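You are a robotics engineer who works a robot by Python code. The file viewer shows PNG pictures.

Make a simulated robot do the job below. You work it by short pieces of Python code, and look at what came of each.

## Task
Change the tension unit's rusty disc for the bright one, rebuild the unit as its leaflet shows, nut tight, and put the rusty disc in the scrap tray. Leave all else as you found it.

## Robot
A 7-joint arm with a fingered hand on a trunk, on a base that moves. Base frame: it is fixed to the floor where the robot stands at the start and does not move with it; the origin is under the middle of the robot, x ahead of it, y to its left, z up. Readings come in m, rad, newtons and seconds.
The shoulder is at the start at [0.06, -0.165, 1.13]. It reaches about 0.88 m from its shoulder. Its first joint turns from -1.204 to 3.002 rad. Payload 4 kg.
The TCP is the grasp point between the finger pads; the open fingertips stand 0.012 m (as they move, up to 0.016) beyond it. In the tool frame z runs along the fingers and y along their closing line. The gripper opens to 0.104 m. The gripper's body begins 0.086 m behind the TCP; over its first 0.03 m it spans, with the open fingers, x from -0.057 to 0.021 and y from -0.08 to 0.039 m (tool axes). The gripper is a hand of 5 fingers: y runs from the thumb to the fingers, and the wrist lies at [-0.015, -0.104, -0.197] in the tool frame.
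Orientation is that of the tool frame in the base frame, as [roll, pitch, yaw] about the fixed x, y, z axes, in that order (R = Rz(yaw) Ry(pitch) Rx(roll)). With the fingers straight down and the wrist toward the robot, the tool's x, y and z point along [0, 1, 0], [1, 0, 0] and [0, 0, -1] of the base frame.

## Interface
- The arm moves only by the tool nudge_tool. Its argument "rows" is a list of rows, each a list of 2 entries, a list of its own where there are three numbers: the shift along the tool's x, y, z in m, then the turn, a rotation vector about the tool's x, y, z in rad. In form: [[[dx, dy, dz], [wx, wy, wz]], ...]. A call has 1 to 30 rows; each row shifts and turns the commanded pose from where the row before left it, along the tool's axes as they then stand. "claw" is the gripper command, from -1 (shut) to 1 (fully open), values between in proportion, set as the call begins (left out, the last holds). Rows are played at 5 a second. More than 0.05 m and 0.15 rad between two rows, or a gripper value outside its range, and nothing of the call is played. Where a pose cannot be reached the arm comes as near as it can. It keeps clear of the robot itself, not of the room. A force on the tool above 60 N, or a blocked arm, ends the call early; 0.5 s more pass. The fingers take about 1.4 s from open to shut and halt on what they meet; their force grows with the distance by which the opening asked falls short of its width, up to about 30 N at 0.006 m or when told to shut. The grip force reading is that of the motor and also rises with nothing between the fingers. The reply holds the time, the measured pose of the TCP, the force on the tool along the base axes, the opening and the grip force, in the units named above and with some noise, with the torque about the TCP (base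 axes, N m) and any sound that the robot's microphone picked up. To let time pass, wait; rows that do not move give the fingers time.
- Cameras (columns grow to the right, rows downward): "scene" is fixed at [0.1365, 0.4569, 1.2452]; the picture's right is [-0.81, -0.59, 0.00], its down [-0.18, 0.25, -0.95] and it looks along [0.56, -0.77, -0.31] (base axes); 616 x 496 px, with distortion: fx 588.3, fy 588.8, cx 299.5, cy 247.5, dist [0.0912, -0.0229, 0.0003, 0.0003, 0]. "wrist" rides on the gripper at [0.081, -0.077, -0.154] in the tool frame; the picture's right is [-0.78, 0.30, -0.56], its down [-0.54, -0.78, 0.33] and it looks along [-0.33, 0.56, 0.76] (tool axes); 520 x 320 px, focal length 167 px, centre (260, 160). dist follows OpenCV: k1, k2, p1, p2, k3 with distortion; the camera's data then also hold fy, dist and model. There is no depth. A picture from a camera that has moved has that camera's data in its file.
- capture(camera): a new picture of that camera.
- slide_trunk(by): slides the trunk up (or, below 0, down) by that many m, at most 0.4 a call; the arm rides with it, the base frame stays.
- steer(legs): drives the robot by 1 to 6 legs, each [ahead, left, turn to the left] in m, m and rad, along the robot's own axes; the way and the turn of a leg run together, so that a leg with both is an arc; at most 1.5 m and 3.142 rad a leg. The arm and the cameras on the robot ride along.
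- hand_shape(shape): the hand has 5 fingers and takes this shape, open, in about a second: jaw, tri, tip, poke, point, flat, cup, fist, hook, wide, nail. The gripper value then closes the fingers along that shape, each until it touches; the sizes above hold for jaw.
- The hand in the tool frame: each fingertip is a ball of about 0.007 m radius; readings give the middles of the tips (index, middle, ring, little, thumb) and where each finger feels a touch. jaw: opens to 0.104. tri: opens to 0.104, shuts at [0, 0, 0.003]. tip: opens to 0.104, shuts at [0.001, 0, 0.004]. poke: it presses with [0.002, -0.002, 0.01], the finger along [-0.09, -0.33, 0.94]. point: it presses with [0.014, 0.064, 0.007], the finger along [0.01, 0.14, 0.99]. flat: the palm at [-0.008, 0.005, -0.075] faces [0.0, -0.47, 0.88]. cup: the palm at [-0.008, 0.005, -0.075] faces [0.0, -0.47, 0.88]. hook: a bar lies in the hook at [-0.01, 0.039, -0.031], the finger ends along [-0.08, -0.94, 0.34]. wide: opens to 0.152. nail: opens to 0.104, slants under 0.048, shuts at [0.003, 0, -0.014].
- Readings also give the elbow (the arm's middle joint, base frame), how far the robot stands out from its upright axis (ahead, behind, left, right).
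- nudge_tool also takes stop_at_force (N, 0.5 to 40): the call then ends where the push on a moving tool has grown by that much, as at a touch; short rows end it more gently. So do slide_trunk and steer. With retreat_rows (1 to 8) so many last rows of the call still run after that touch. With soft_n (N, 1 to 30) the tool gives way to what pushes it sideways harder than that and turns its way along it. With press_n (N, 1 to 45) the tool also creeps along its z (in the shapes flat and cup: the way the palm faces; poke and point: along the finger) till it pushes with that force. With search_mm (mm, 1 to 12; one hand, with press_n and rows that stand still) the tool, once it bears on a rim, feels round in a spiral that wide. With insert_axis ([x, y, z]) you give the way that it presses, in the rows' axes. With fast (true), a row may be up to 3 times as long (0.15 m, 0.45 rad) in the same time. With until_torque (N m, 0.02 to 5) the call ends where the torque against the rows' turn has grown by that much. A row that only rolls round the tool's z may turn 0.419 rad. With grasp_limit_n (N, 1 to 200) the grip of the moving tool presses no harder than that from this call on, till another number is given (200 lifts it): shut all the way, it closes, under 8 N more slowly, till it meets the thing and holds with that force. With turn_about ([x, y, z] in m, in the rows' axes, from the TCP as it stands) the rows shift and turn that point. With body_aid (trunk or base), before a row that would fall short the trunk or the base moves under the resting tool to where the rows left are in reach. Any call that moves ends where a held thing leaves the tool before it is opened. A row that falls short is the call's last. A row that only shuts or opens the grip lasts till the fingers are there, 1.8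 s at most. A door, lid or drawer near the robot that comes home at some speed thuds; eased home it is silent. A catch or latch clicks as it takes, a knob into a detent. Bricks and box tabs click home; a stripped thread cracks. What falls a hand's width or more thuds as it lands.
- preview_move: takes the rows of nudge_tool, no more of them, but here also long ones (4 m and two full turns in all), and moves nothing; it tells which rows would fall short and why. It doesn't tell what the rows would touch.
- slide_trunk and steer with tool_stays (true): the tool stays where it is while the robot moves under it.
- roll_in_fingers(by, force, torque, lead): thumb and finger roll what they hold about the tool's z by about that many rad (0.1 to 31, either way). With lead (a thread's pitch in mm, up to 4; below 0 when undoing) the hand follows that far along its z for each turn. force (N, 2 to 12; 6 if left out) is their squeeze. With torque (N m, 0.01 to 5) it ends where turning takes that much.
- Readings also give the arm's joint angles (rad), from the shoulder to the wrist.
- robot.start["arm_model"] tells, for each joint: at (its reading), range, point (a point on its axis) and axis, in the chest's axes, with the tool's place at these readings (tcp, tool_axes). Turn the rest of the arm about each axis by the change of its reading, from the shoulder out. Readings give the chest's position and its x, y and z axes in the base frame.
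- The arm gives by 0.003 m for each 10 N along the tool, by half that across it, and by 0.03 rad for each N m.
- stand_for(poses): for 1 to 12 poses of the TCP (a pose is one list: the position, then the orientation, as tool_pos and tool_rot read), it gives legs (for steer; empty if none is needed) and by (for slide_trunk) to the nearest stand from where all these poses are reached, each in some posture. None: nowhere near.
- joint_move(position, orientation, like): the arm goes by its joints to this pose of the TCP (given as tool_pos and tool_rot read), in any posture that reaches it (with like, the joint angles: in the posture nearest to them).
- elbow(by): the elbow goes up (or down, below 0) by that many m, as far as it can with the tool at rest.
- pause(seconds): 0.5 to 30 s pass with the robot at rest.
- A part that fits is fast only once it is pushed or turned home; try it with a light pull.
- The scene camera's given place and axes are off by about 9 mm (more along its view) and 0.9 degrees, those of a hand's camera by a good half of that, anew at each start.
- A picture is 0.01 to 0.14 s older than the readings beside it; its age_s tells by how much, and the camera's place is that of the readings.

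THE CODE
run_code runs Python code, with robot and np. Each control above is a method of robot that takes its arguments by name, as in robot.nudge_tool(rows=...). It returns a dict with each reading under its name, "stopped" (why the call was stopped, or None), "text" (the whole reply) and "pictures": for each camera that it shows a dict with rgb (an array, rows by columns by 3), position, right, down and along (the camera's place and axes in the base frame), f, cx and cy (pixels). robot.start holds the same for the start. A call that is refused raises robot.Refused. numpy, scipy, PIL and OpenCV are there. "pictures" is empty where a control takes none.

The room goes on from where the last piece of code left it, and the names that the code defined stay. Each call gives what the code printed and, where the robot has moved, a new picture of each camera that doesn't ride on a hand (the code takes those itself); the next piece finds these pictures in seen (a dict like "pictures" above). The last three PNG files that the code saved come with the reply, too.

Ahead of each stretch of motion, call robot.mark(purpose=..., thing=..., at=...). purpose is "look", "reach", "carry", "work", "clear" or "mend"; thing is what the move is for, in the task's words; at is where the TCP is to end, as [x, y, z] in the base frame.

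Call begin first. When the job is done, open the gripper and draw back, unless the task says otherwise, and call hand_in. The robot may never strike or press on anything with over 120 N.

Request:
begin()

```text
The code runs in /workdir/runs/start0.
time_s: 0.0
tool_pos: [0.3476, -0.3909, 1.104]
tool_rot: [-3.14, -0.002, 1.571]
force: [-0.1, 0.2, -0.1]
torque: [-0.03, 0.03, 0.01]
opening: 0.1039
grasp_force: 0.0
shape: jaw
fingertips: [[0.0064, 0.058, 0.0035], [-0.0114, 0.0592, 0.0042], [-0.0278, 0.0591, 0.0], [-0.0434, 0.0579, -0.0187], [0.0, -0.0592, 0.0018]]
joint angles: [0.812, 2.244, -0.562, 2.169, 2.016, -0.963, 0.202]
elbow: [-0.0762, -0.4358, 1.2825]
trunk travel left (down, up): [-0.625, 0.285]
robot x, y, heading: [0.0006, -0.004, 0.001]
stands out: [0.422, 0.24, 0.24, 0.514]
chest position: [0.0005, -0.0049, 1.1303]
chest axes: [[1.0, 0.0, -0.0002], [0.0, 1.0, 0.0037], [0.0002, -0.0037, 1.0]]
at 0 s; pictures: scene
```

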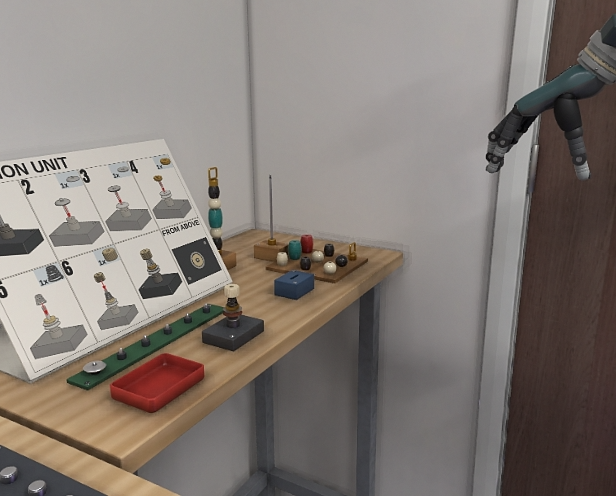

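```python
import numpy as np, cv2
from PIL import Image
print({k:(v if k not in('pictures',) else list(v)) for k,v in robot.start.items() if k!='text'})
s=robot.capture(camera='scene'); w=robot.capture(camera='wrist')
print(s.keys())
S=s['pictures']['scene']; W=w['pictures']['wrist']
print({k:v for k,v in S.items() if k!='rgb'}); print({k:v for k,v in W.items() if k!='rgb'})
def up(img,box,k,name):
    x0,y0,x1,y1=box
    Image.fromarray(img[y0:y1,x0:x1]).resize(((x1-x0)*k,(y1-y0)*k),Image.BICUBIC).save(name)
up(S['rgb'],(0,130,250,390),4,'a.png')
up(S['rgb'],(50,230,330,420),4,'b.png')
up(W['rgb'],(0,0,520,320),2,'c.png')
```

```text
{'stopped': None, 'time_s': 0.0, 'tool_pos': [0.3476, -0.3909, 1.104], 'tool_rot': [-3.14, -0.002, 1.571], 'force': [-0.1, 0.2, -0.1], 'torque': [-0.03, 0.03, 0.01], 'opening': 0.1039, 'grasp_force': 0.0, 'shape': 'jaw', 'fingertips': [[0.0064, 0.058, 0.0035], [-0.0114, 0.0592, 0.0042], [-0.0278, 0.0591, 0.0], [-0.0434, 0.0579, -0.0187], [0.0, -0.0592, 0.0018]], 'joint angles': [0.812, 2.244, -0.562, 2.169, 2.016, -0.963, 0.202], 'elbow': [-0.0762, -0.4358, 1.2825], 'trunk travel left (down, up)': [-0.625, 0.285], 'robot x, y, heading': [0.0006, -0.004, 0.001], 'stands out': [0.422, 0.24, 0.24, 0.514], 'chest position': [0.0005, -0.0049, 1.1303], 'chest axes': [[1.0, 0.0, -0.0002], [0.0, 1.0, 0.0037], [0.0002, -0.0037, 1.0]], 'pictures': ['scene', 'wrist'], 'arm_model': {'at': [0.81245, 2.24467, -0.562, 2.17014, 2.01638, -0.96429, 0.20333], 'range': [[-1.15192, 2.96706], [-0.40143, 2.56563], [-2.56563, 2.56563], [0.03491, 2.51327], [-2.86234, 2.86234], [-2.00713, 2.00713], [-3.00197, 3.00197]], 'point': [[0.0597, -0.0909, 0.0003], [0.0597, -0.1609, 0.0005], [0.0135, -0.2404, 0.0446], [-0.0766, -0.4326, 0.154], [0.0268, -0.4322, 0.1677], [0.2413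, -0.396, 0.1739], [0.2744, -0.3963, 0.1299]], 'axis': [[0.0, -1.0, 0.0037], [-0.6876, -0.0027, -0.7261], [-0.4531, -0.7798, 0.432], [-0.1137, 0.5311, 0.8396], [0.9857, 0.1662, 0.0283], [0.1614, -0.9786, 0.1276], [0.602, -0.0049, -0.7985]], 'slides': [False, False, False, False, False, False, False], 'tcp': [0.3458, -0.3823, -0.0234], 'tool_axes': [[-0.0002, 1.0, -0.0062], [1.0, 0.0002, 0.0003], [0.0003, -0.0062, -1.0]]}}
dict_keys(['stopped', 'text', 'taken', 'pictures'])
{'position': array([0.1365, 0.4569, 1.2452]), 'right': array([-0.8055, -0.5926,  0.    ]), 'down': array([-0.1837,  0.2497, -0.9507]), 'along': array([ 0.5635, -0.7658, -0.31  ]), 'f': 588.3, 'cx': 299.5, 'cy': 247.5, 'fy': 588.8, 'dist': array([ 0.0912, -0.0229,  0.0003,  0.0003,  0.    ]), 'model': 'radial', 'age_s': 0.122}
{'position': array([ 0.2686, -0.3096,  1.2578]), 'right': array([ 0.2963, -0.7772,  0.5553]), 'down': array([-0.7763, -0.5346, -0.334 ]), 'along': array([ 0.5564, -0.3321, -0.7617]), 'f': 167.1, 'cx': 260.0, 'cy': 160.0, 'age_s': 0.133}
at 0 s; pictures: a.png, b.png, c.png
```

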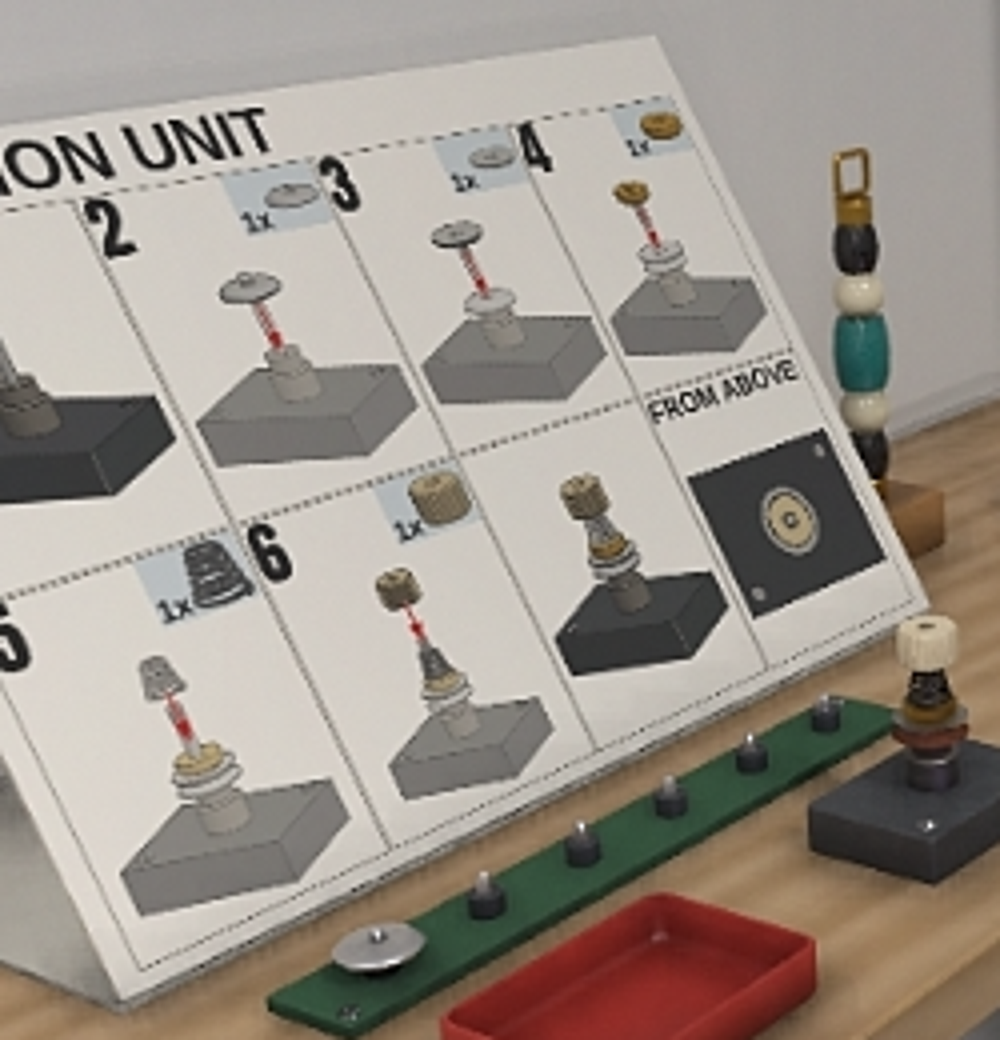

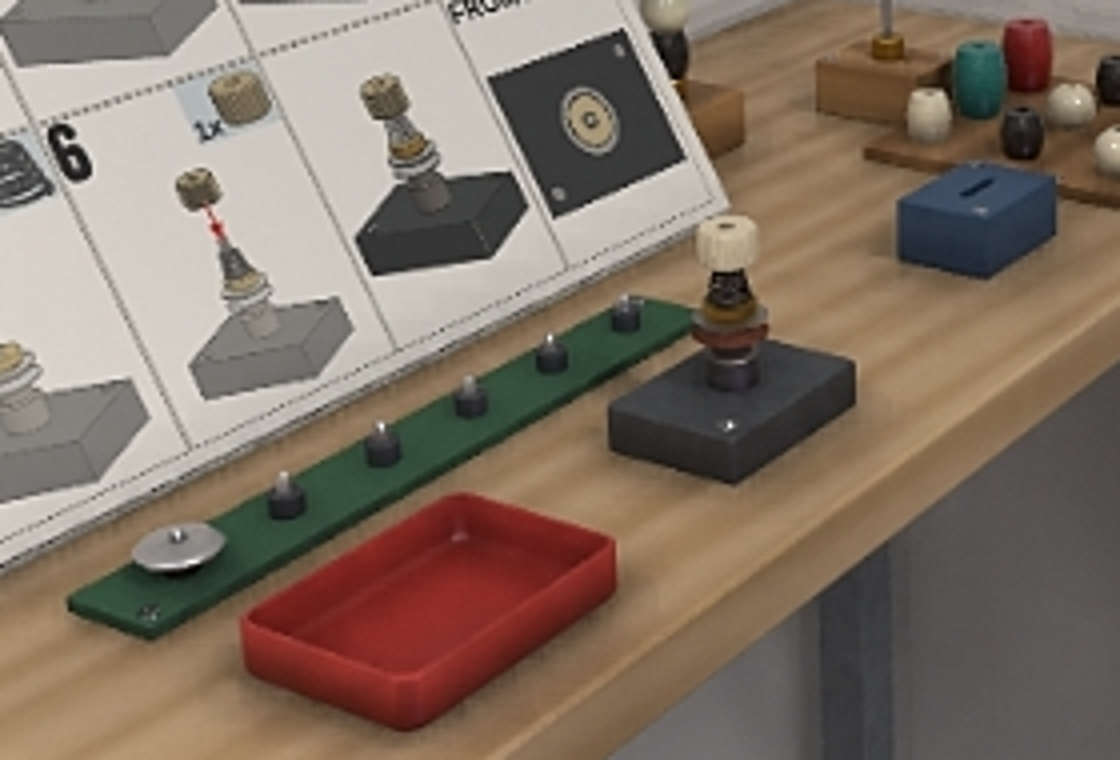

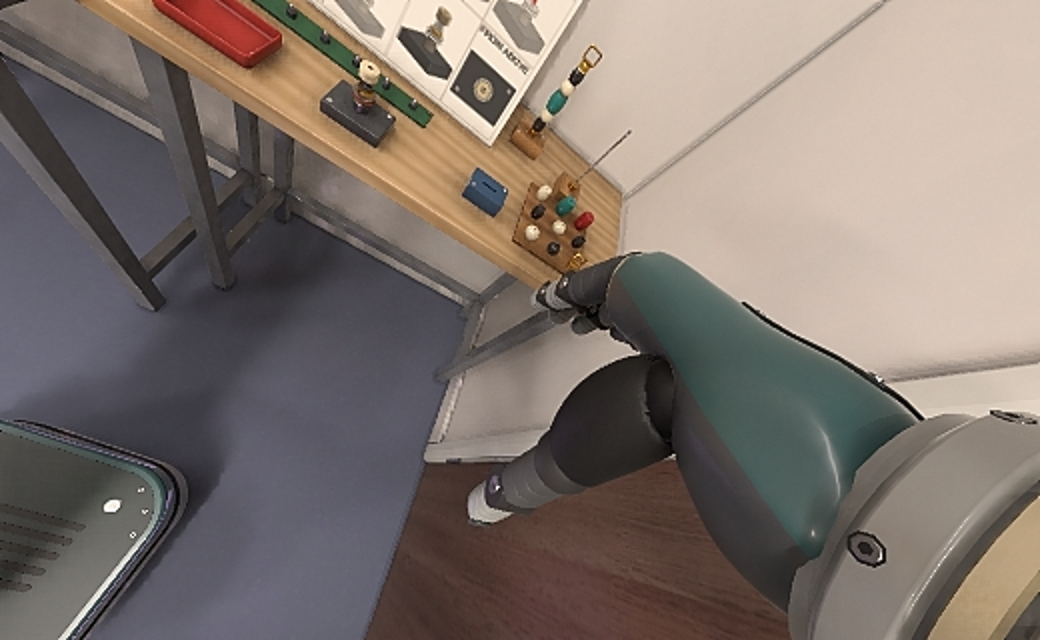

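```python
def avg(cam,n=10):
    ps=[robot.capture(camera=cam)['pictures'][cam] for _ in range(n)]
    P=dict(ps[-1]); P['rgb']=np.clip(np.mean([p['rgb'].astype(float) for p in ps],0),0,255).round().astype(np.uint8)
    for k in('position','right','down','along'): P[k]=np.mean([p[k] for p in ps],0)
    return P
def up(img,box,k,name,grid=0,gain=1.0):
    x0,y0,x1,y1=box
    im=cv2.resize(img[y0:y1,x0:x1],None,fx=k,fy=k,interpolation=cv2.INTER_CUBIC)
    if gain!=1: im=(255*(im/255.)**(1/gain)).astype(np.uint8)
    im=np.ascontiguousarray(im)
    if grid:
        for x in range((x0//grid+1)*grid,x1,grid):
            X=int((x-x0+.5)*k); cv2.line(im,(X,0),(X,8),(0,255,255),1); cv2.putText(im,str(x),(X-12,20),0,0.4,(0,255,255),1)
        for y in range((y0//grid+1)*grid,y1,grid):
            Y=int((y-y0+.5)*k); cv2.line(im,(0,Y),(8,Y),(0,255,255),1); cv2.putText(im,str(y),(10,Y+4),0,0.4,(0,255,255),1)
    if name: Image.fromarray(im).save(name)
    return im
S0=avg('scene',16); W0=avg('wrist',16)
up(S0['rgb'],(195,275,275,355),12,'a.png',10,1.3)
up(S0['rgb'],(30,160,190,260),7,'b.png',10)
up(S0['rgb'],(20,240,190,365),7,'c.png',10)
```

```text
at 0 s; pictures: a.png, b.png, c.png
```

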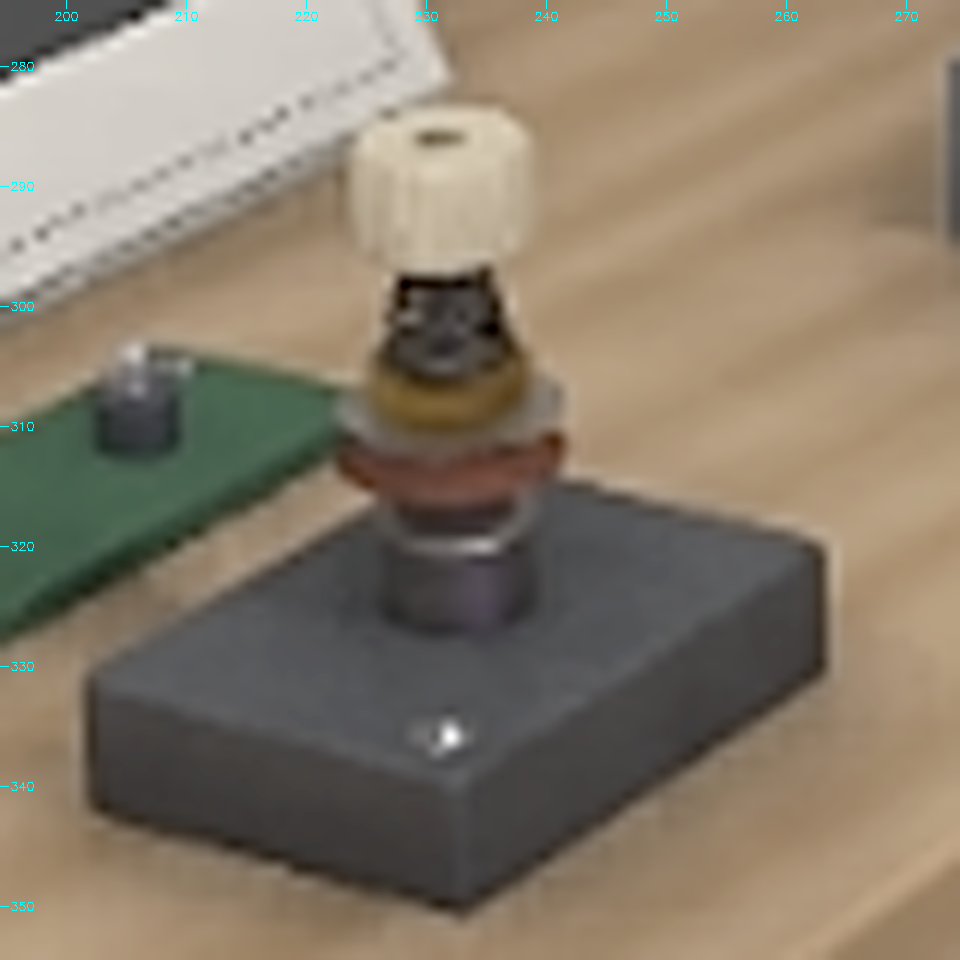

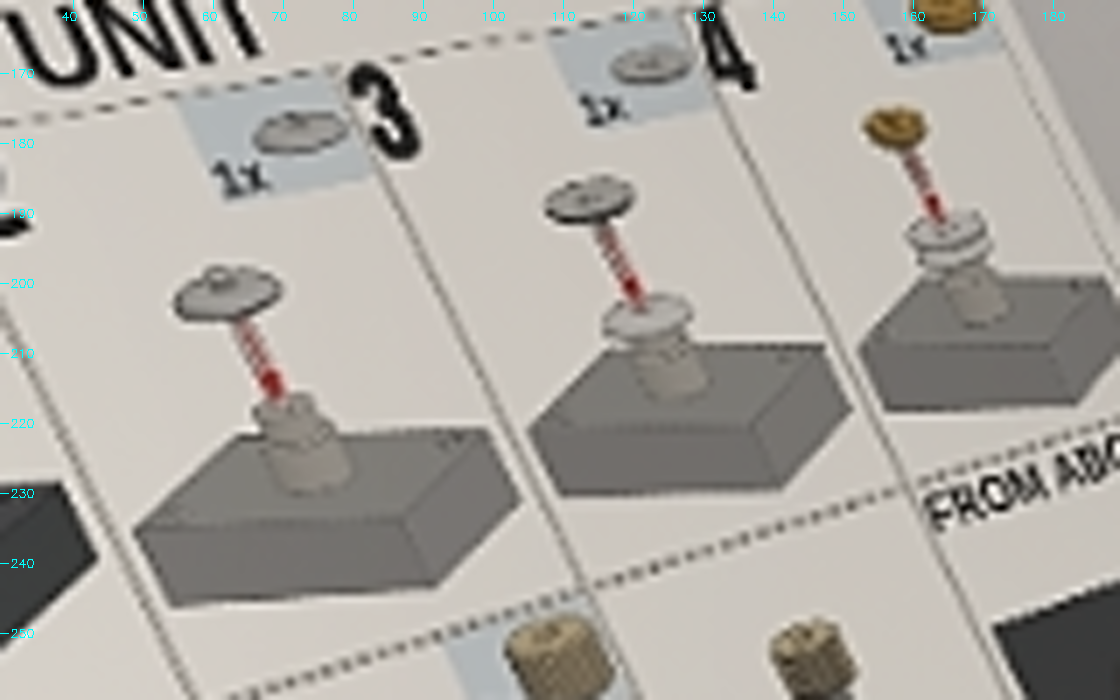

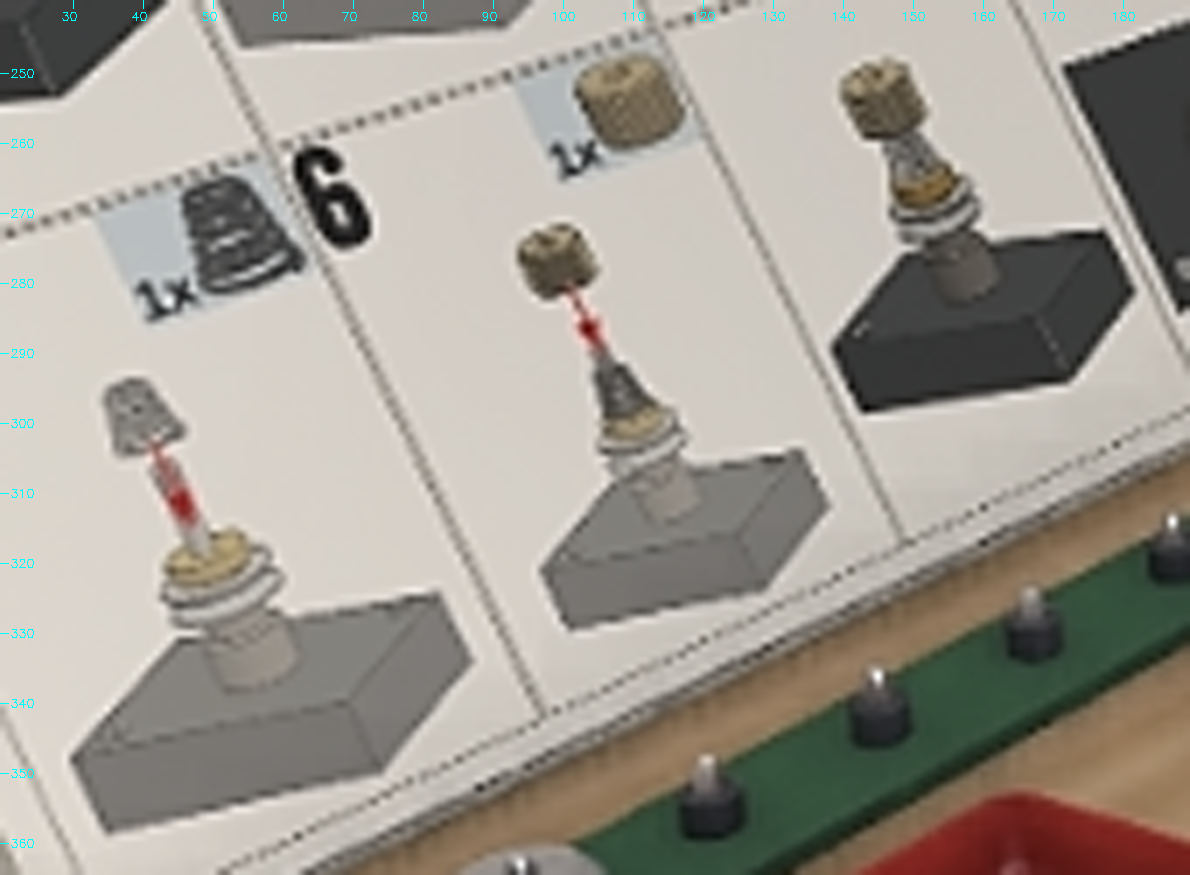

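```python
up(S0['rgb'],(60,295,230,420),7,'a.png',10,1.2)
up(W0['rgb'],(70,0,270,115),6,'b.png',10,1.2)
up(S0['rgb'],(75,350,115,385),24,'c.png',5,1.0)
```

```text
at 0 s; pictures: a.png, b.png, c.png
```

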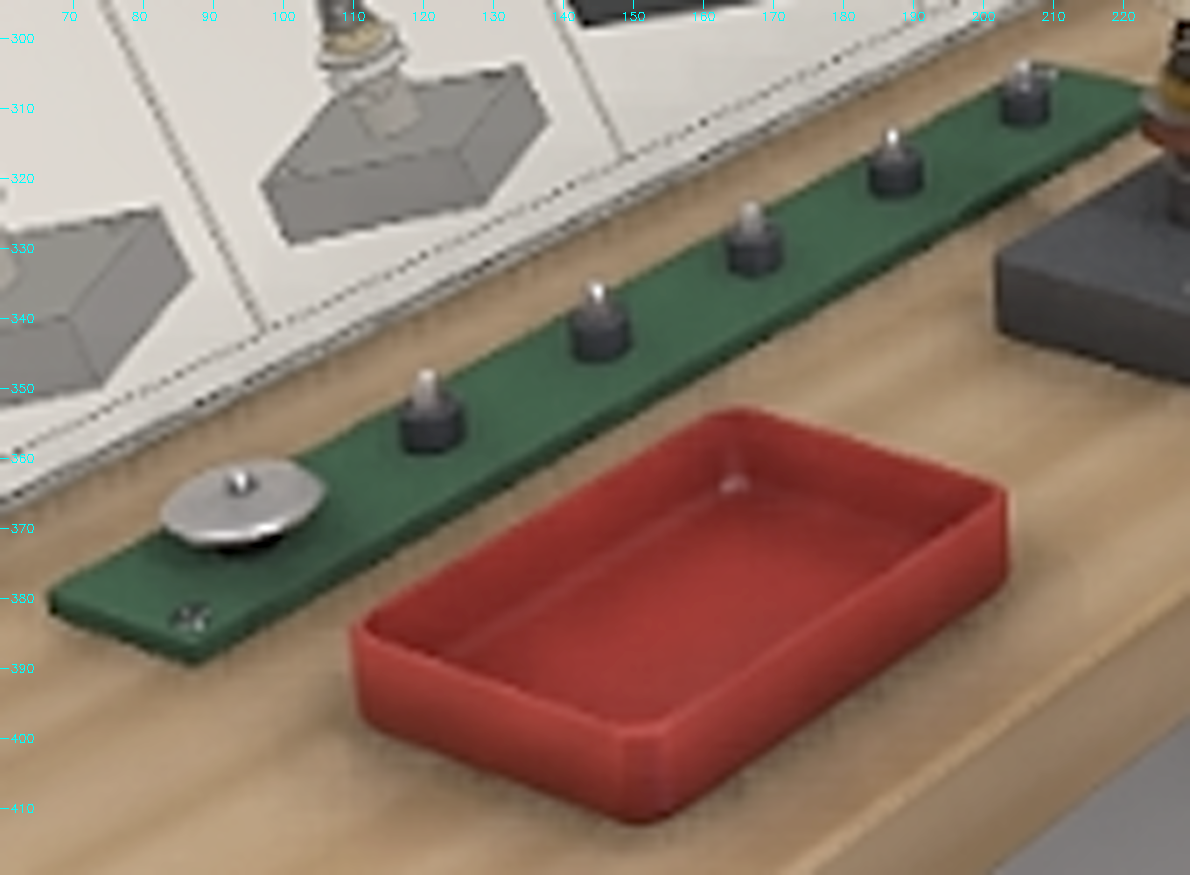

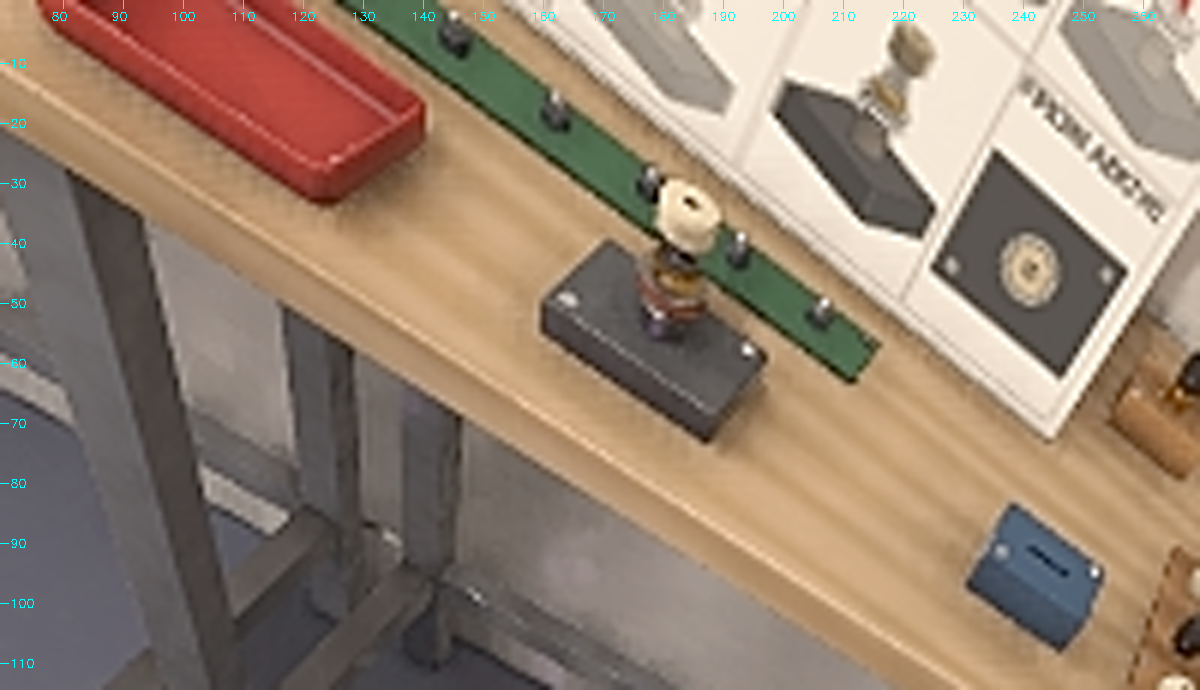

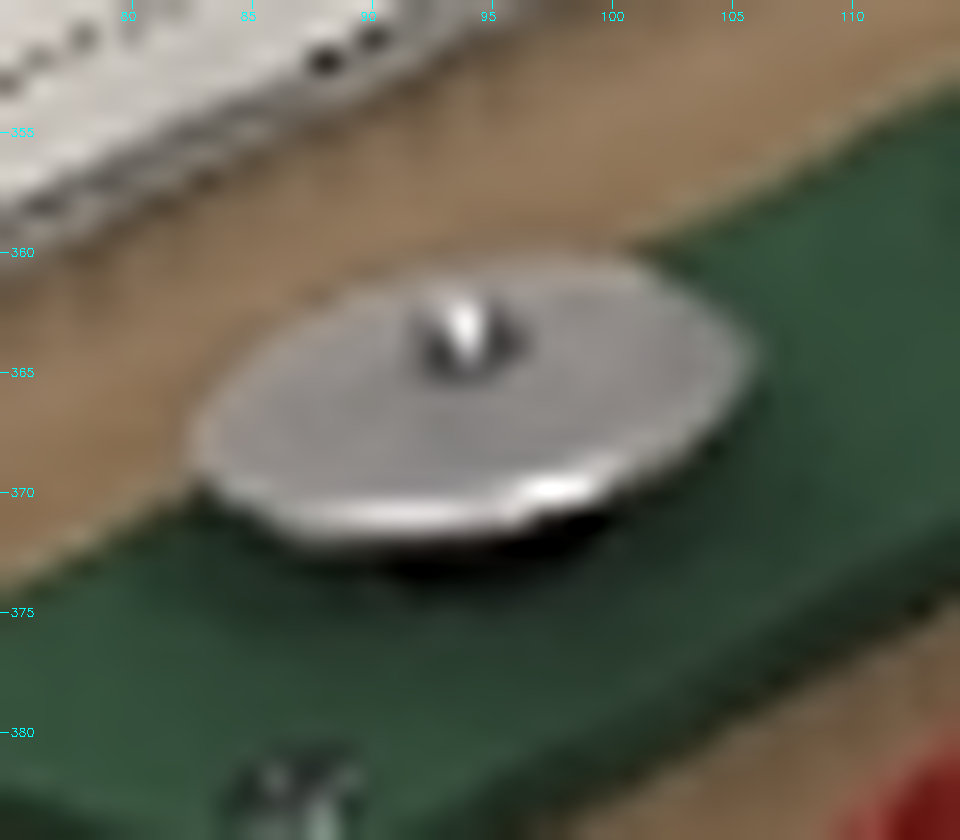

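```python
from scipy.spatial.transform import Rotation as Rot
from scipy.optimize import least_squares
np.set_printoptions(precision=4,suppress=True,linewidth=160)
def camR(P): 
    R=np.array([P['right'],P['down'],P['along']]).T
    u,s,vt=np.linalg.svd(R); return u@vt
def ray(P,uv):
    K=np.array([[P['f'],0,P['cx']],[0,P.get('fy',P['f']),P['cy']],[0,0,1.]])
    d=np.array(P.get('dist',np.zeros(5)),float)
    x=cv2.undistortPoints(np.array([[uv]],float),K,d)[0,0]
    v=camR(P)@np.array([x[0],x[1],1]); return np.array(P['position']),v/np.linalg.norm(v)
def proj(P,X):
    X=np.atleast_2d(X); c=(X-P['position'])@camR(P)
    x=c[:,0]/c[:,2]; y=c[:,1]/c[:,2]
    d=P.get('dist',np.zeros(5)); r2=x*x+y*y; k=1+d[0]*r2+d[1]*r2**2
    xd=x*k+2*d[2]*x*y+d[3]*(r2+2*x*x); yd=y*k+d[2]*(r2+2*y*y)+2*d[3]*x*y
    return np.stack([P['f']*xd+P['cx'],P.get('fy',P['f'])*yd+P['cy']],1)
def tri(obs):
    A=np.zeros((3,3)); b=np.zeros(3); rs=[ray(P,uv) for P,uv in obs]
    for o,v in rs: M=np.eye(3)-np.outer(v,v); A+=M; b+=M@o
    X=np.linalg.solve(A,b); return X,[round(float(np.linalg.norm(np.cross(X-o,v))),4) for o,v in rs]
def onz(P,uv,z):
    o,v=ray(P,uv); return o+v*(z-o[2])/v[2]
pts={'nut':((231,285.8),(184.5,33.2)),
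'peg6':((205.6,303.6),(207.0,49.3)),'peg5':((187,313.2),(192.7,38.3)),'peg3':((144.7,335.2),(162.3,14.3)),'peg2':((120.6,347.7),(144.7,1.5)),
'screwA':((231.6,335.7),(164,49.3)),
'blk_fl_top':((232.8,339),(159.6,49.7)),'blk_bl_top':((201.8,331),(170.7,39.3)),'blk_fr_top':((263.3,320),(187.5,67.7)),'blk_fr_bot':((263.3,330),(187.5,73)),
'blk_fl_bot':((233,350.5),(159.7,54.5)),'leaf':((232,281),(244.7,72.5)),'tray_br':((165,352.7),(139.8,17)),'tray_fr':((203,364),(123.5,27))}
for k,(a,b) in pts.items(): print(k,*tri([(S0,a),(W0,b)]))
```

```text
nut [ 0.696  -0.1293  0.9296] [0.006, 0.006]
peg6 [ 0.7897 -0.1658  0.8661] [0.0076, 0.0076]
peg5 [ 0.7828 -0.1188  0.8681] [0.0074, 0.0074]
peg3 [ 0.7725 -0.0282  0.8703] [0.0076, 0.0076]
peg2 [0.7659 0.0172 0.8711] [0.0067, 0.0067]
screwA [ 0.6701 -0.0995  0.8677] [0.005, 0.005]
blk_fl_top [ 0.6615 -0.0935  0.8665] [0.0039, 0.0039]
blk_bl_top [ 0.7187 -0.0881  0.8666] [0.0059, 0.0059]
blk_fr_top [ 0.6693 -0.1684  0.8671] [0.0059, 0.0059]
blk_fr_bot [ 0.6722 -0.1715  0.8481] [0.0056, 0.0056]
blk_fl_bot [ 0.6633 -0.0939  0.8489] [0.0051, 0.0051]
leaf [ 0.8543 -0.2983  0.8492] [0.0079, 0.0079]
tray_br [ 0.7078 -0.0095  0.8689] [0.0057, 0.0057]
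tray_fr [ 0.6424 -0.0155  0.8699] [0.0051, 0.0051]
at 0 s; pictures: none, as the robot has not moved
```

```python
zt=0.852
A=onz(S0,(232,281),zt); B=onz(S0,(31,382),zt); print('leaf bottom',A,B)
e=(A-B)/np.linalg.norm(A-B)
o,v=ray(S0,(164,139)); t=((A-o)@e)/(v@e); C=o+t*v; print('top right',C, np.degrees(np.arctan2(np.linalg.norm((C-A)[:2]),(C-A)[2])))
for uv in [(93.8,362.3),(120.6,347.7),(144.7,335.2),(166.7,323.5),(187,313.2),(205.6,303.6)]: print(onz(S0,uv,0.874))
print('table edge',onz(S0,(128,462),zt),onz(S0,(405,255),zt))
print('tray',[onz(S0,uv,zt+.02) for uv in [(110,384),(165,352),(204,364),(151,399)]])
print('nut',onz(S0,(231,285.8),0.934))
def Rt(yaw): return Rot.from_euler('xyz',[np.pi,0,np.pi/2+yaw])
for yw in (0,0.3,0.6,0.8):
    poses=[list(p)+[np.pi,0,np.pi/2+yw] for p in [(0.696,-0.129,0.88),(0.696,-0.129,0.98),(0.79,-0.165,0.86),(0.76,0.065,0.86),(0.76,0.065,0.96),(0.67,0.04,0.88)]]
    r=robot.stand_for(poses=poses); print(yw,r.get('text'))
```

```text
leaf bottom [ 0.8336 -0.2816  0.852 ] [0.8004 0.122  0.852 ]
top right [ 0.9765 -0.2699  1.0989] 30.1522582696546
[0.7436 0.0703 0.874 ]
[0.7484 0.0262 0.874 ]
[ 0.7517 -0.0162  0.874 ]
[ 0.7558 -0.0593  0.874 ]
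[ 0.7585 -0.1015  0.874 ]
[ 0.7617 -0.1438  0.874 ]
table edge [0.5771 0.1504 0.852 ] [ 0.6457 -0.6035  0.852 ]
tray [array([0.6866, 0.0888, 0.872 ]), array([ 0.6945, -0.0021,  0.872 ]), array([ 0.6301, -0.0094,  0.872 ]), array([0.6219, 0.0821, 0.872 ])]
nut [ 0.6766 -0.1129  0.934 ]
0 legs: [[0.15, 0.0, 0.0]]
by: 0.0
0.3 legs: [[0.15, 0.0, 0.0]]
by: 0.0
0.6 legs: [[0.15, 0.0, 0.0]]
by: 0.0
0.8 legs: [[0.15, 0.0, 0.0]]
by: 0.0
at 0 s; pictures: scene
```

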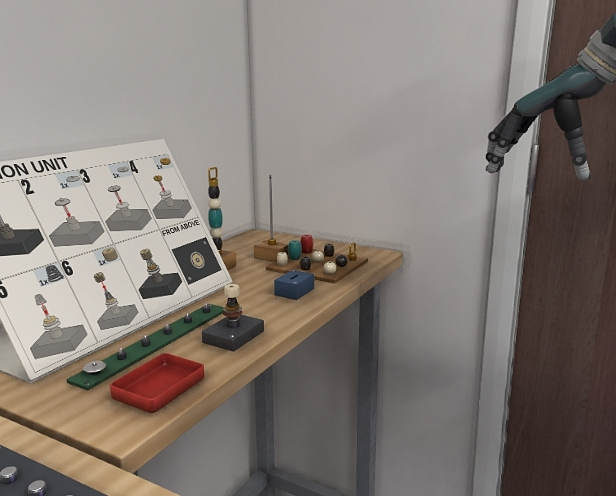

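```python
robot.mark(purpose='reach',thing='nut of the tension unit',at=[0.53,-0.39,1.104])
r=robot.hand_shape(shape='tip'); print(r['text'])
r=robot.steer(legs=[[0.18,0,0]]); print(r['text'])
S1=avg('scene',10); W1=avg('wrist',12)
up(W1['rgb'],(0,0,520,320),2,'a.png',20)
```

```text
time_s: 0.9
tool_pos: [0.3479, -0.3907, 1.1036]
tool_rot: [-3.14, -0.002, 1.571]
force: [0.7, -0.2, 0.7]
torque: [0.0, -0.01, 0.01]
opening: 0.1035
grasp_force: 0.0
shape: tip
fingertips: [[0.0004, 0.0583, 0.0028], [-0.0096, -0.0026, -0.0435], [-0.0253, -0.0071, -0.0494], [-0.0357, -0.0093, -0.0548], [0.0, -0.0592, 0.0018]]
joint angles: [0.812, 2.244, -0.562, 2.169, 2.016, -0.963, 0.204]
elbow: [-0.0761, -0.4369, 1.2821]
trunk travel left (down, up): [-0.625, 0.285]
robot x, y, heading: [0.0006, -0.004, 0.001]
stands out: [0.414, 0.24, 0.24, 0.514]
chest position: [0.0004, -0.0049, 1.1303]
chest axes: [[1.0, 0.0, -0.0002], [0.0, 1.0, 0.0037], [0.0002, -0.0037, 1.0]]
time_s: 3.0
tool_pos: [0.5322, -0.3893, 1.103]
tool_rot: [-3.139, -0.002, 1.571]
force: [-0.5, -0.4, 0.3]
torque: [0.0, 0.01, -0.04]
opening: 0.104
grasp_force: 0.1
shape: tip
fingertips: [[0.0004, 0.0578, 0.0016], [-0.0094, -0.0024, -0.0469], [-0.0245, -0.0073, -0.0547], [-0.0358, -0.0082, -0.0621], [-0.0012, -0.0602, 0.0026]]
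joint angles: [0.813, 2.244, -0.564, 2.169, 2.018, -0.965, 0.202]
elbow: [0.1085, -0.4353, 1.2803]
trunk travel left (down, up): [-0.625, 0.285]
robot x, y, heading: [0.1856, -0.0001, 0.0]
stands out: [0.414, 0.24, 0.24, 0.514]
chest position: [0.1858, -0.0041, 1.1312]
chest axes: [[1.0, -0.0001, -0.0005], [0.0002, 1.0, 0.0037], [0.0005, -0.0037, 1.0]]
at 3 s; pictures: scene, a.png
```

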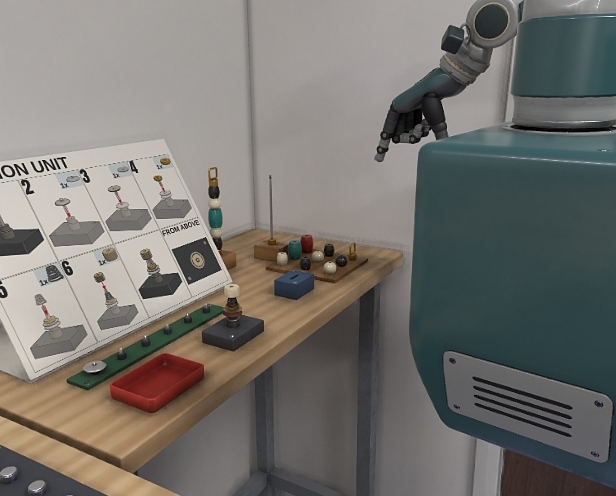

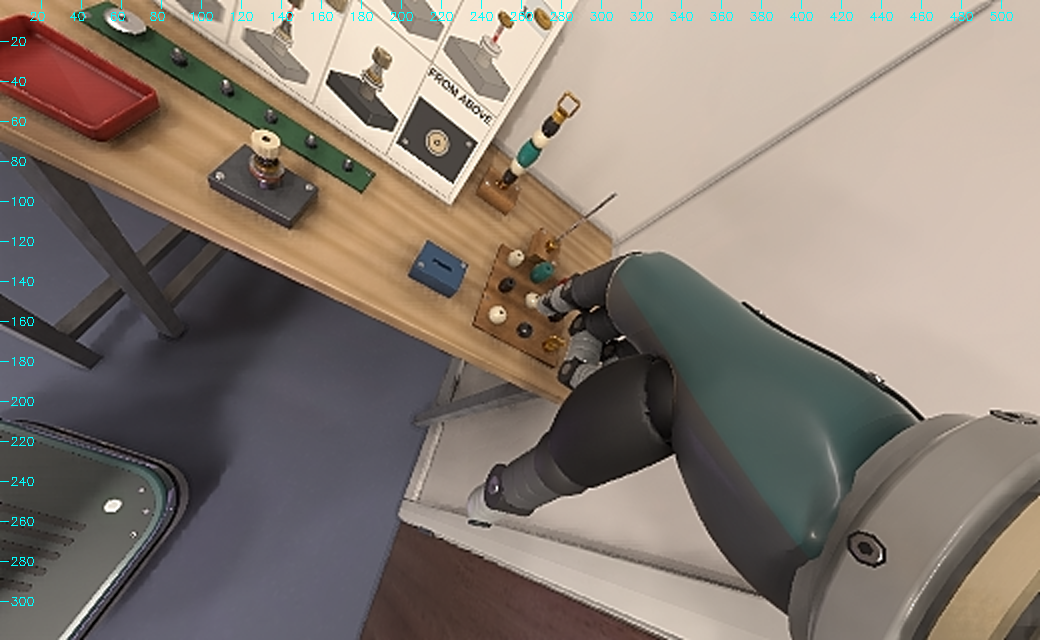

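```python
ps=[robot.capture(camera='wrist') for _ in range(6)]
for p in ps: print(p['pictures']['wrist']['position'],p['pictures']['wrist']['along'])
print(ps[0]['text'])
last=r
def pose(r=None):
    r=r or last; return np.array(r['tool_pos']),Rot.from_euler('xyz',r['tool_rot'])
def mkrows(p0,R0,wps,step=0.03,rstep=0.1,ease=True):
    # wps: list of positions; the last entry's rotation is reached along the whole path
    pts=[np.array(p0)]+[np.array(w,float) for w in wps[0]]; R1=wps[1]
    P=np.array(pts)
    for _ in range(3):      # round the corners
        if len(P)>2:
            Q=[P[0]]
            for i in range(1,len(P)-1):
                a=P[i-1]-P[i]; b=P[i+1]-P[i]; la=np.linalg.norm(a); lb=np.linalg.norm(b)
                Q+= [P[i]+a/la*min(0.25*la,0.012),P[i]+b/lb*min(0.25*lb,0.012)]
            Q.append(P[-1]); P=np.array(Q)
    s=np.r_[0,np.cumsum(np.linalg.norm(np.diff(P,axis=0),axis=1))]
    rv=(R0.inv()*R1).as_rotvec(); ang=np.linalg.norm(rv)
    n=int(max(1,np.ceil(max(s[-1]/step,ang/rstep)*(1.3 if ease else 1))))
    t=np.arange(1,n+1)/n
    if ease and n>2: t=0.5*t+0.5*(t*t*(3-2*t))
    rows=[]; pc=np.array(p0); Rc=R0
    for ti in t:
        pn=np.array([np.interp(ti*s[-1],s,P[:,k]) for k in range(3)]); Rn=R0*Rot.from_rotvec(rv*ti)
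        rows.append([Rc.inv().apply(pn-pc).tolist(),(Rc.inv()*Rn).as_rotvec().tolist()]); pc,Rc=pn,Rn
    return rows
YAW=np.radians(40); RT=Rt(YAW)
p0,R0=pose()
for tgt in [(0.69,-0.125,1.0),(0.69,-0.125,0.885),(0.75,0.065,0.865),(0.775,-0.15,0.865),(0.66,0.04,0.88)]:
    rows=mkrows(p0,R0,([(0.69,-0.125,1.01),tgt],RT),step=0.045)
    print(tgt,len(rows),robot.preview_move(rows=rows)['text'])
```

```text
[ 0.4535 -0.3102  1.2582] [ 0.5537 -0.334  -0.7629]
[ 0.4535 -0.3102  1.2582] [ 0.5537 -0.334  -0.7629]
[ 0.4535 -0.3102  1.2582] [ 0.5537 -0.334  -0.7629]
[ 0.4535 -0.3102  1.2582] [ 0.5537 -0.334  -0.7629]
[ 0.4535 -0.3102  1.2582] [ 0.5537 -0.334  -0.7629]
[ 0.4535 -0.3102  1.2582] [ 0.5537 -0.334  -0.7629]
taken
(0.69, -0.125, 1.0) 10 every row is in reach
fingertips at the last pose, as now bent (base frame): [[0.734, -0.088, 0.999], [0.693, -0.134, 1.048], [0.7, -0.149, 1.056], [0.706, -0.158, 1.063], [0.643, -0.164, 0.999]]
(0.69, -0.125, 0.885) 13 every row is in reach
fingertips at the last pose, as now bent (base frame): [[0.733, -0.088, 0.884], [0.692, -0.134, 0.933], [0.7, -0.149, 0.941], [0.706, -0.158, 0.948], [0.643, -0.164, 0.884]]
(0.75, 0.065, 0.865) 17 every row is in reach
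fingertips at the last pose, as now bent (base frame): [[0.794, 0.102, 0.864], [0.753, 0.056, 0.913], [0.76, 0.041, 0.921], [0.766, 0.032, 0.928], [0.703, 0.026, 0.864]]
(0.775, -0.15, 0.865) 15 every row is in reach
fingertips at the last pose, as now bent (base frame): [[0.819, -0.113, 0.864], [0.778, -0.159, 0.913], [0.785, -0.174, 0.921], [0.791, -0.183, 0.928], [0.728, -0.189, 0.864]]
(0.66, 0.04, 0.88) 16 every row is in reach
fingertips at the last pose, as now bent (base frame): [[0.704, 0.077, 0.879], [0.663, 0.031, 0.928], [0.67, 0.016, 0.936], [0.676, 0.007, 0.943], [0.613, 0.001, 0.879]]
at 3 s; pictures: scene
```

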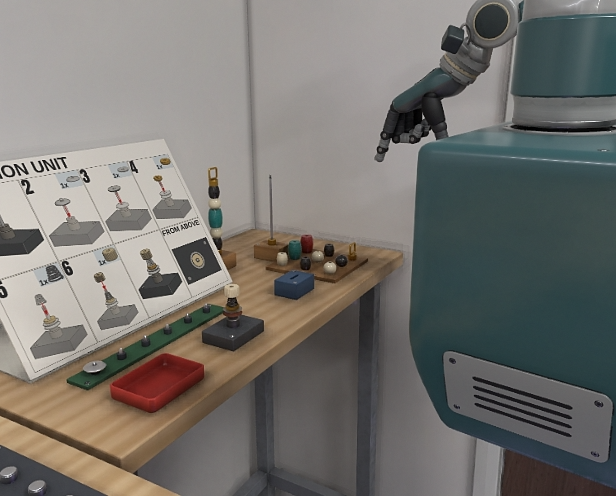

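```python
LOG=[]
cmd=[*pose()]
def show(r):
    print('t',r['time_s'],'pos',r['tool_pos'],'rot',r['tool_rot'],'F',r['force'],'T',r['torque'],'open',r['opening'],'grip',r['grasp_force'],'stopped',r['stopped'])
    ex=[l for l in r['text'].split('\n') if not l.split(':')[0] in('time_s','tool_pos','tool_rot','force','torque','opening','grasp_force','shape','joint angles','elbow','trunk travel left (down, up)','robot x, y, heading','stands out','chest position','chest axes')]
    print('   ',' | '.join(ex))
def go(wps,R=None,step=0.03,ease=True,still=0,**kw):
    global last
    R=R if R is not None else cmd[1]
    rows=mkrows(cmd[0],cmd[1],(wps,R),step=step,ease=ease)+[[[0,0,0],[0,0,0]]]*still
    r=robot.nudge_tool(rows=rows,**kw); last=r; LOG.append(r)
    cmd[0]=np.array(wps[-1],float); cmd[1]=R
    show(r); return r
def claw_for(w): return 2*w/0.104-1
robot.mark(purpose='reach',thing='nut of the tension unit',at=[0.665,-0.16,1.02])
r=go([(0.665,-0.16,1.02)],RT,step=0.04,claw=claw_for(0.05))
print(r['pictures'].keys(), r['joint angles'], r['chest position'])
S2=avg('scene',10); W2=avg('wrist',12); r2=r
print(W2['position'],[ (p['position']) for p in r['pictures'].values()])
up(W2['rgb'],(0,0,520,320),2,'a.png',20)
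```

```text
t 6.0 pos [0.6642, -0.1603, 1.0217] rot [-3.14, -0.001, 2.269] F [-0.2, 1.1, 0.1] T [0.05, 0.02, -0.01] open 0.0487 grip 0.1 stopped None
    fingertips: [[0.0008, 0.0321, 0.0043], [-0.0089, -0.0043, -0.0464], [-0.0245, -0.0073, -0.0547], [-0.0358, -0.0082, -0.0621], [0.0, -0.0336, 0.0033]] | joints allow a turn about the tool's z of: [2.269, -2.443]
dict_keys([]) [-0.457, 2.218, 0.485, 2.094, 2.002, -0.604, 0.079] [0.1873, -0.0029, 1.1298]
[ 0.5526 -0.1486  1.1749] []
at 6 s; pictures: scene, a.png
```

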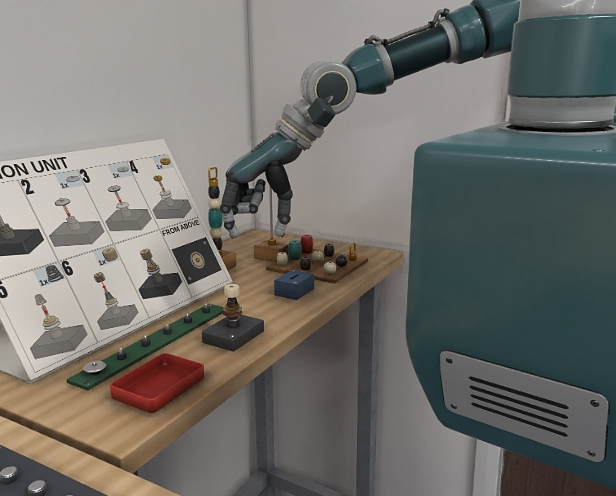

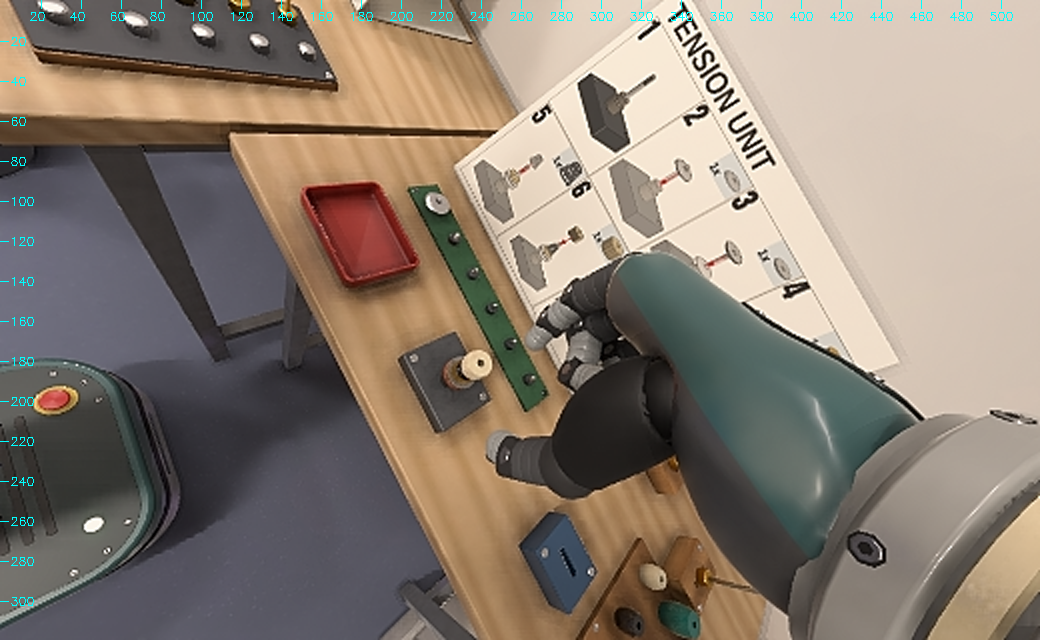

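```python
up(W2['rgb'],(190,150,290,240),11,'a.png',10,1.2)
up(W2['rgb'],(145,80,265,165),10,'b.png',10,1.2)
up(W1['rgb'],(35,0,195,120),7,'c.png',10,1.2)
```

```text
at 6 s; pictures: a.png, b.png, c.png
```

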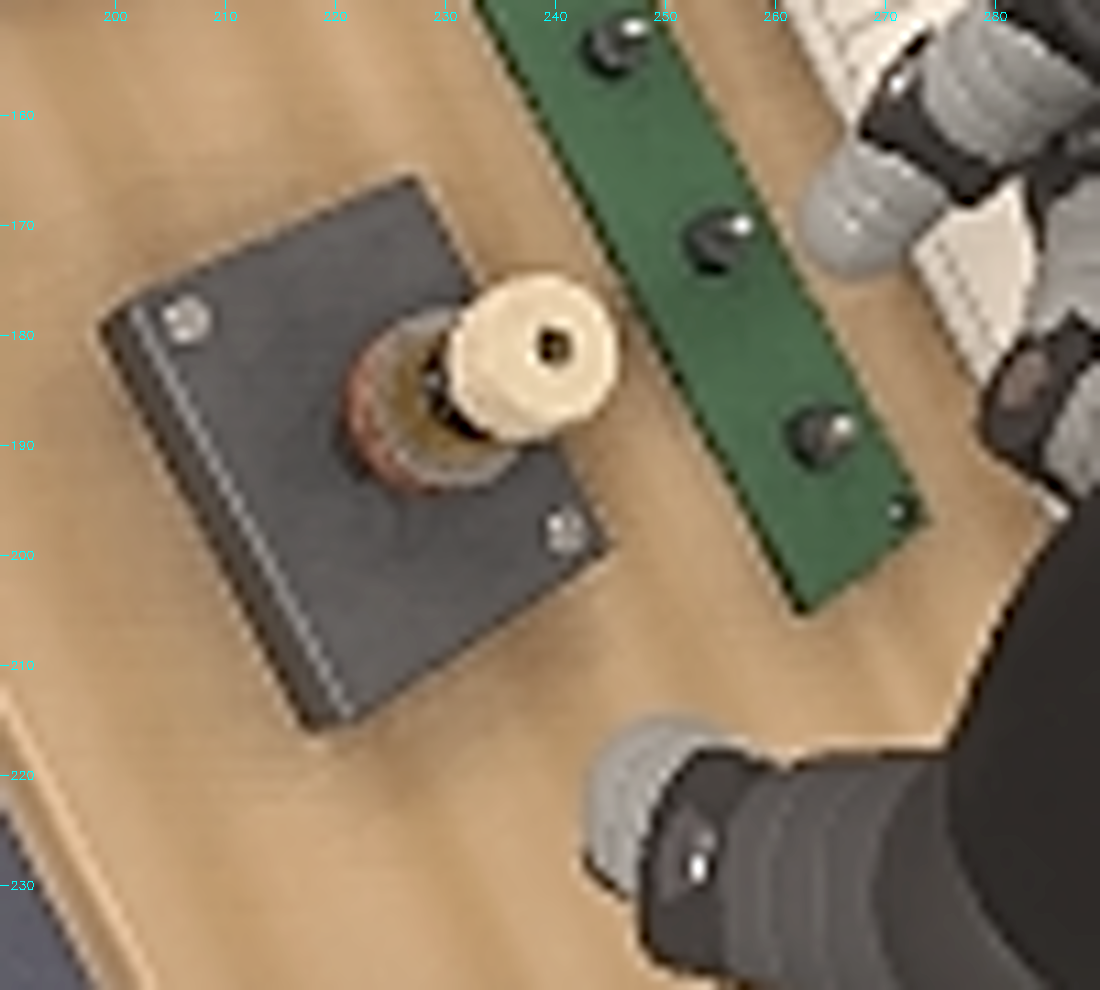

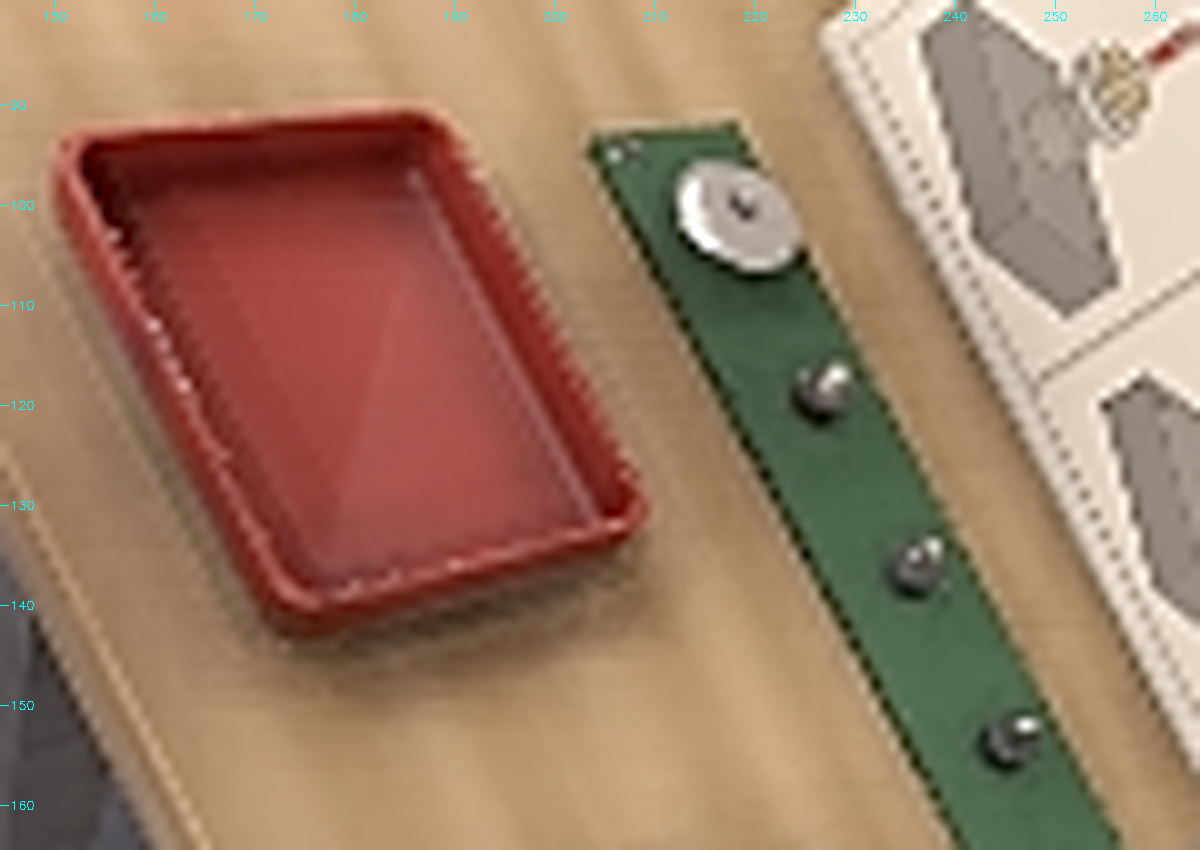

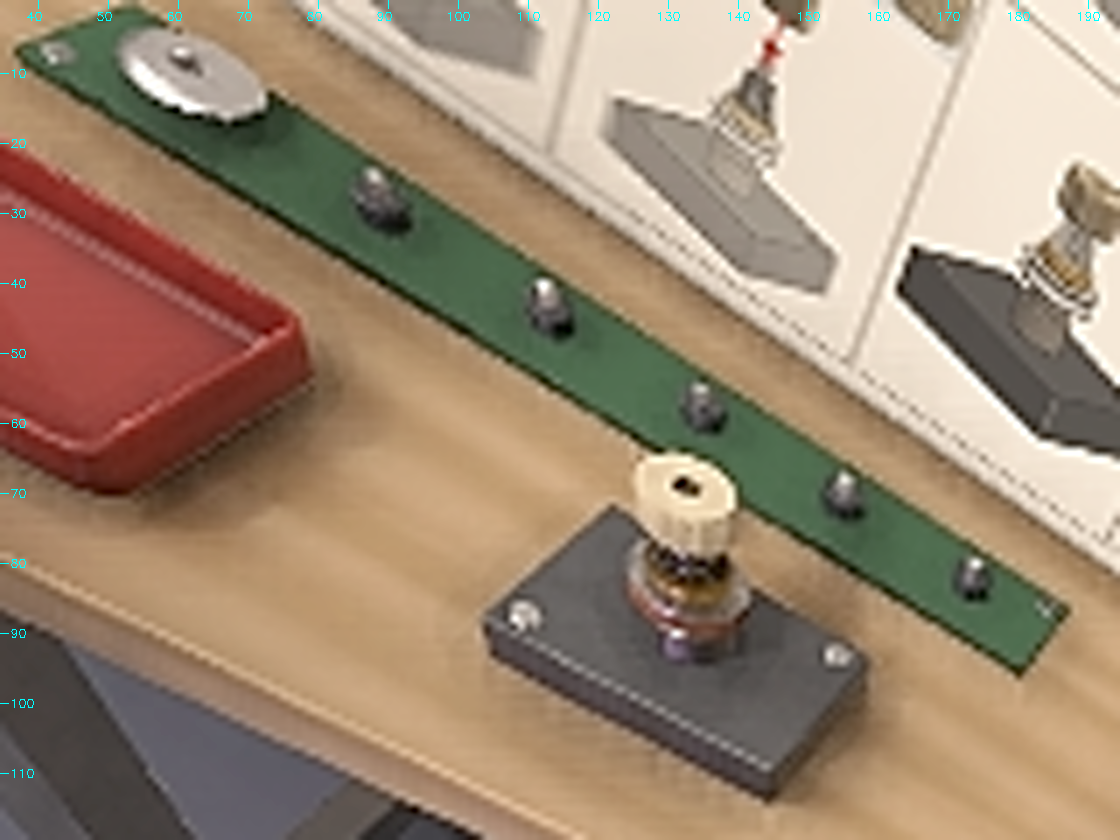

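```python
up(S2['rgb'],(210,180,310,250),11,'a.png',10,1.2)
up(W2['rgb'],(280,20,420,160),7,'b.png',10,1.0)
up(S2['rgb'],(75,295,225,395),8,'c.png',10,1.3)
```

```text
at 6 s; pictures: a.png, b.png, c.png
```

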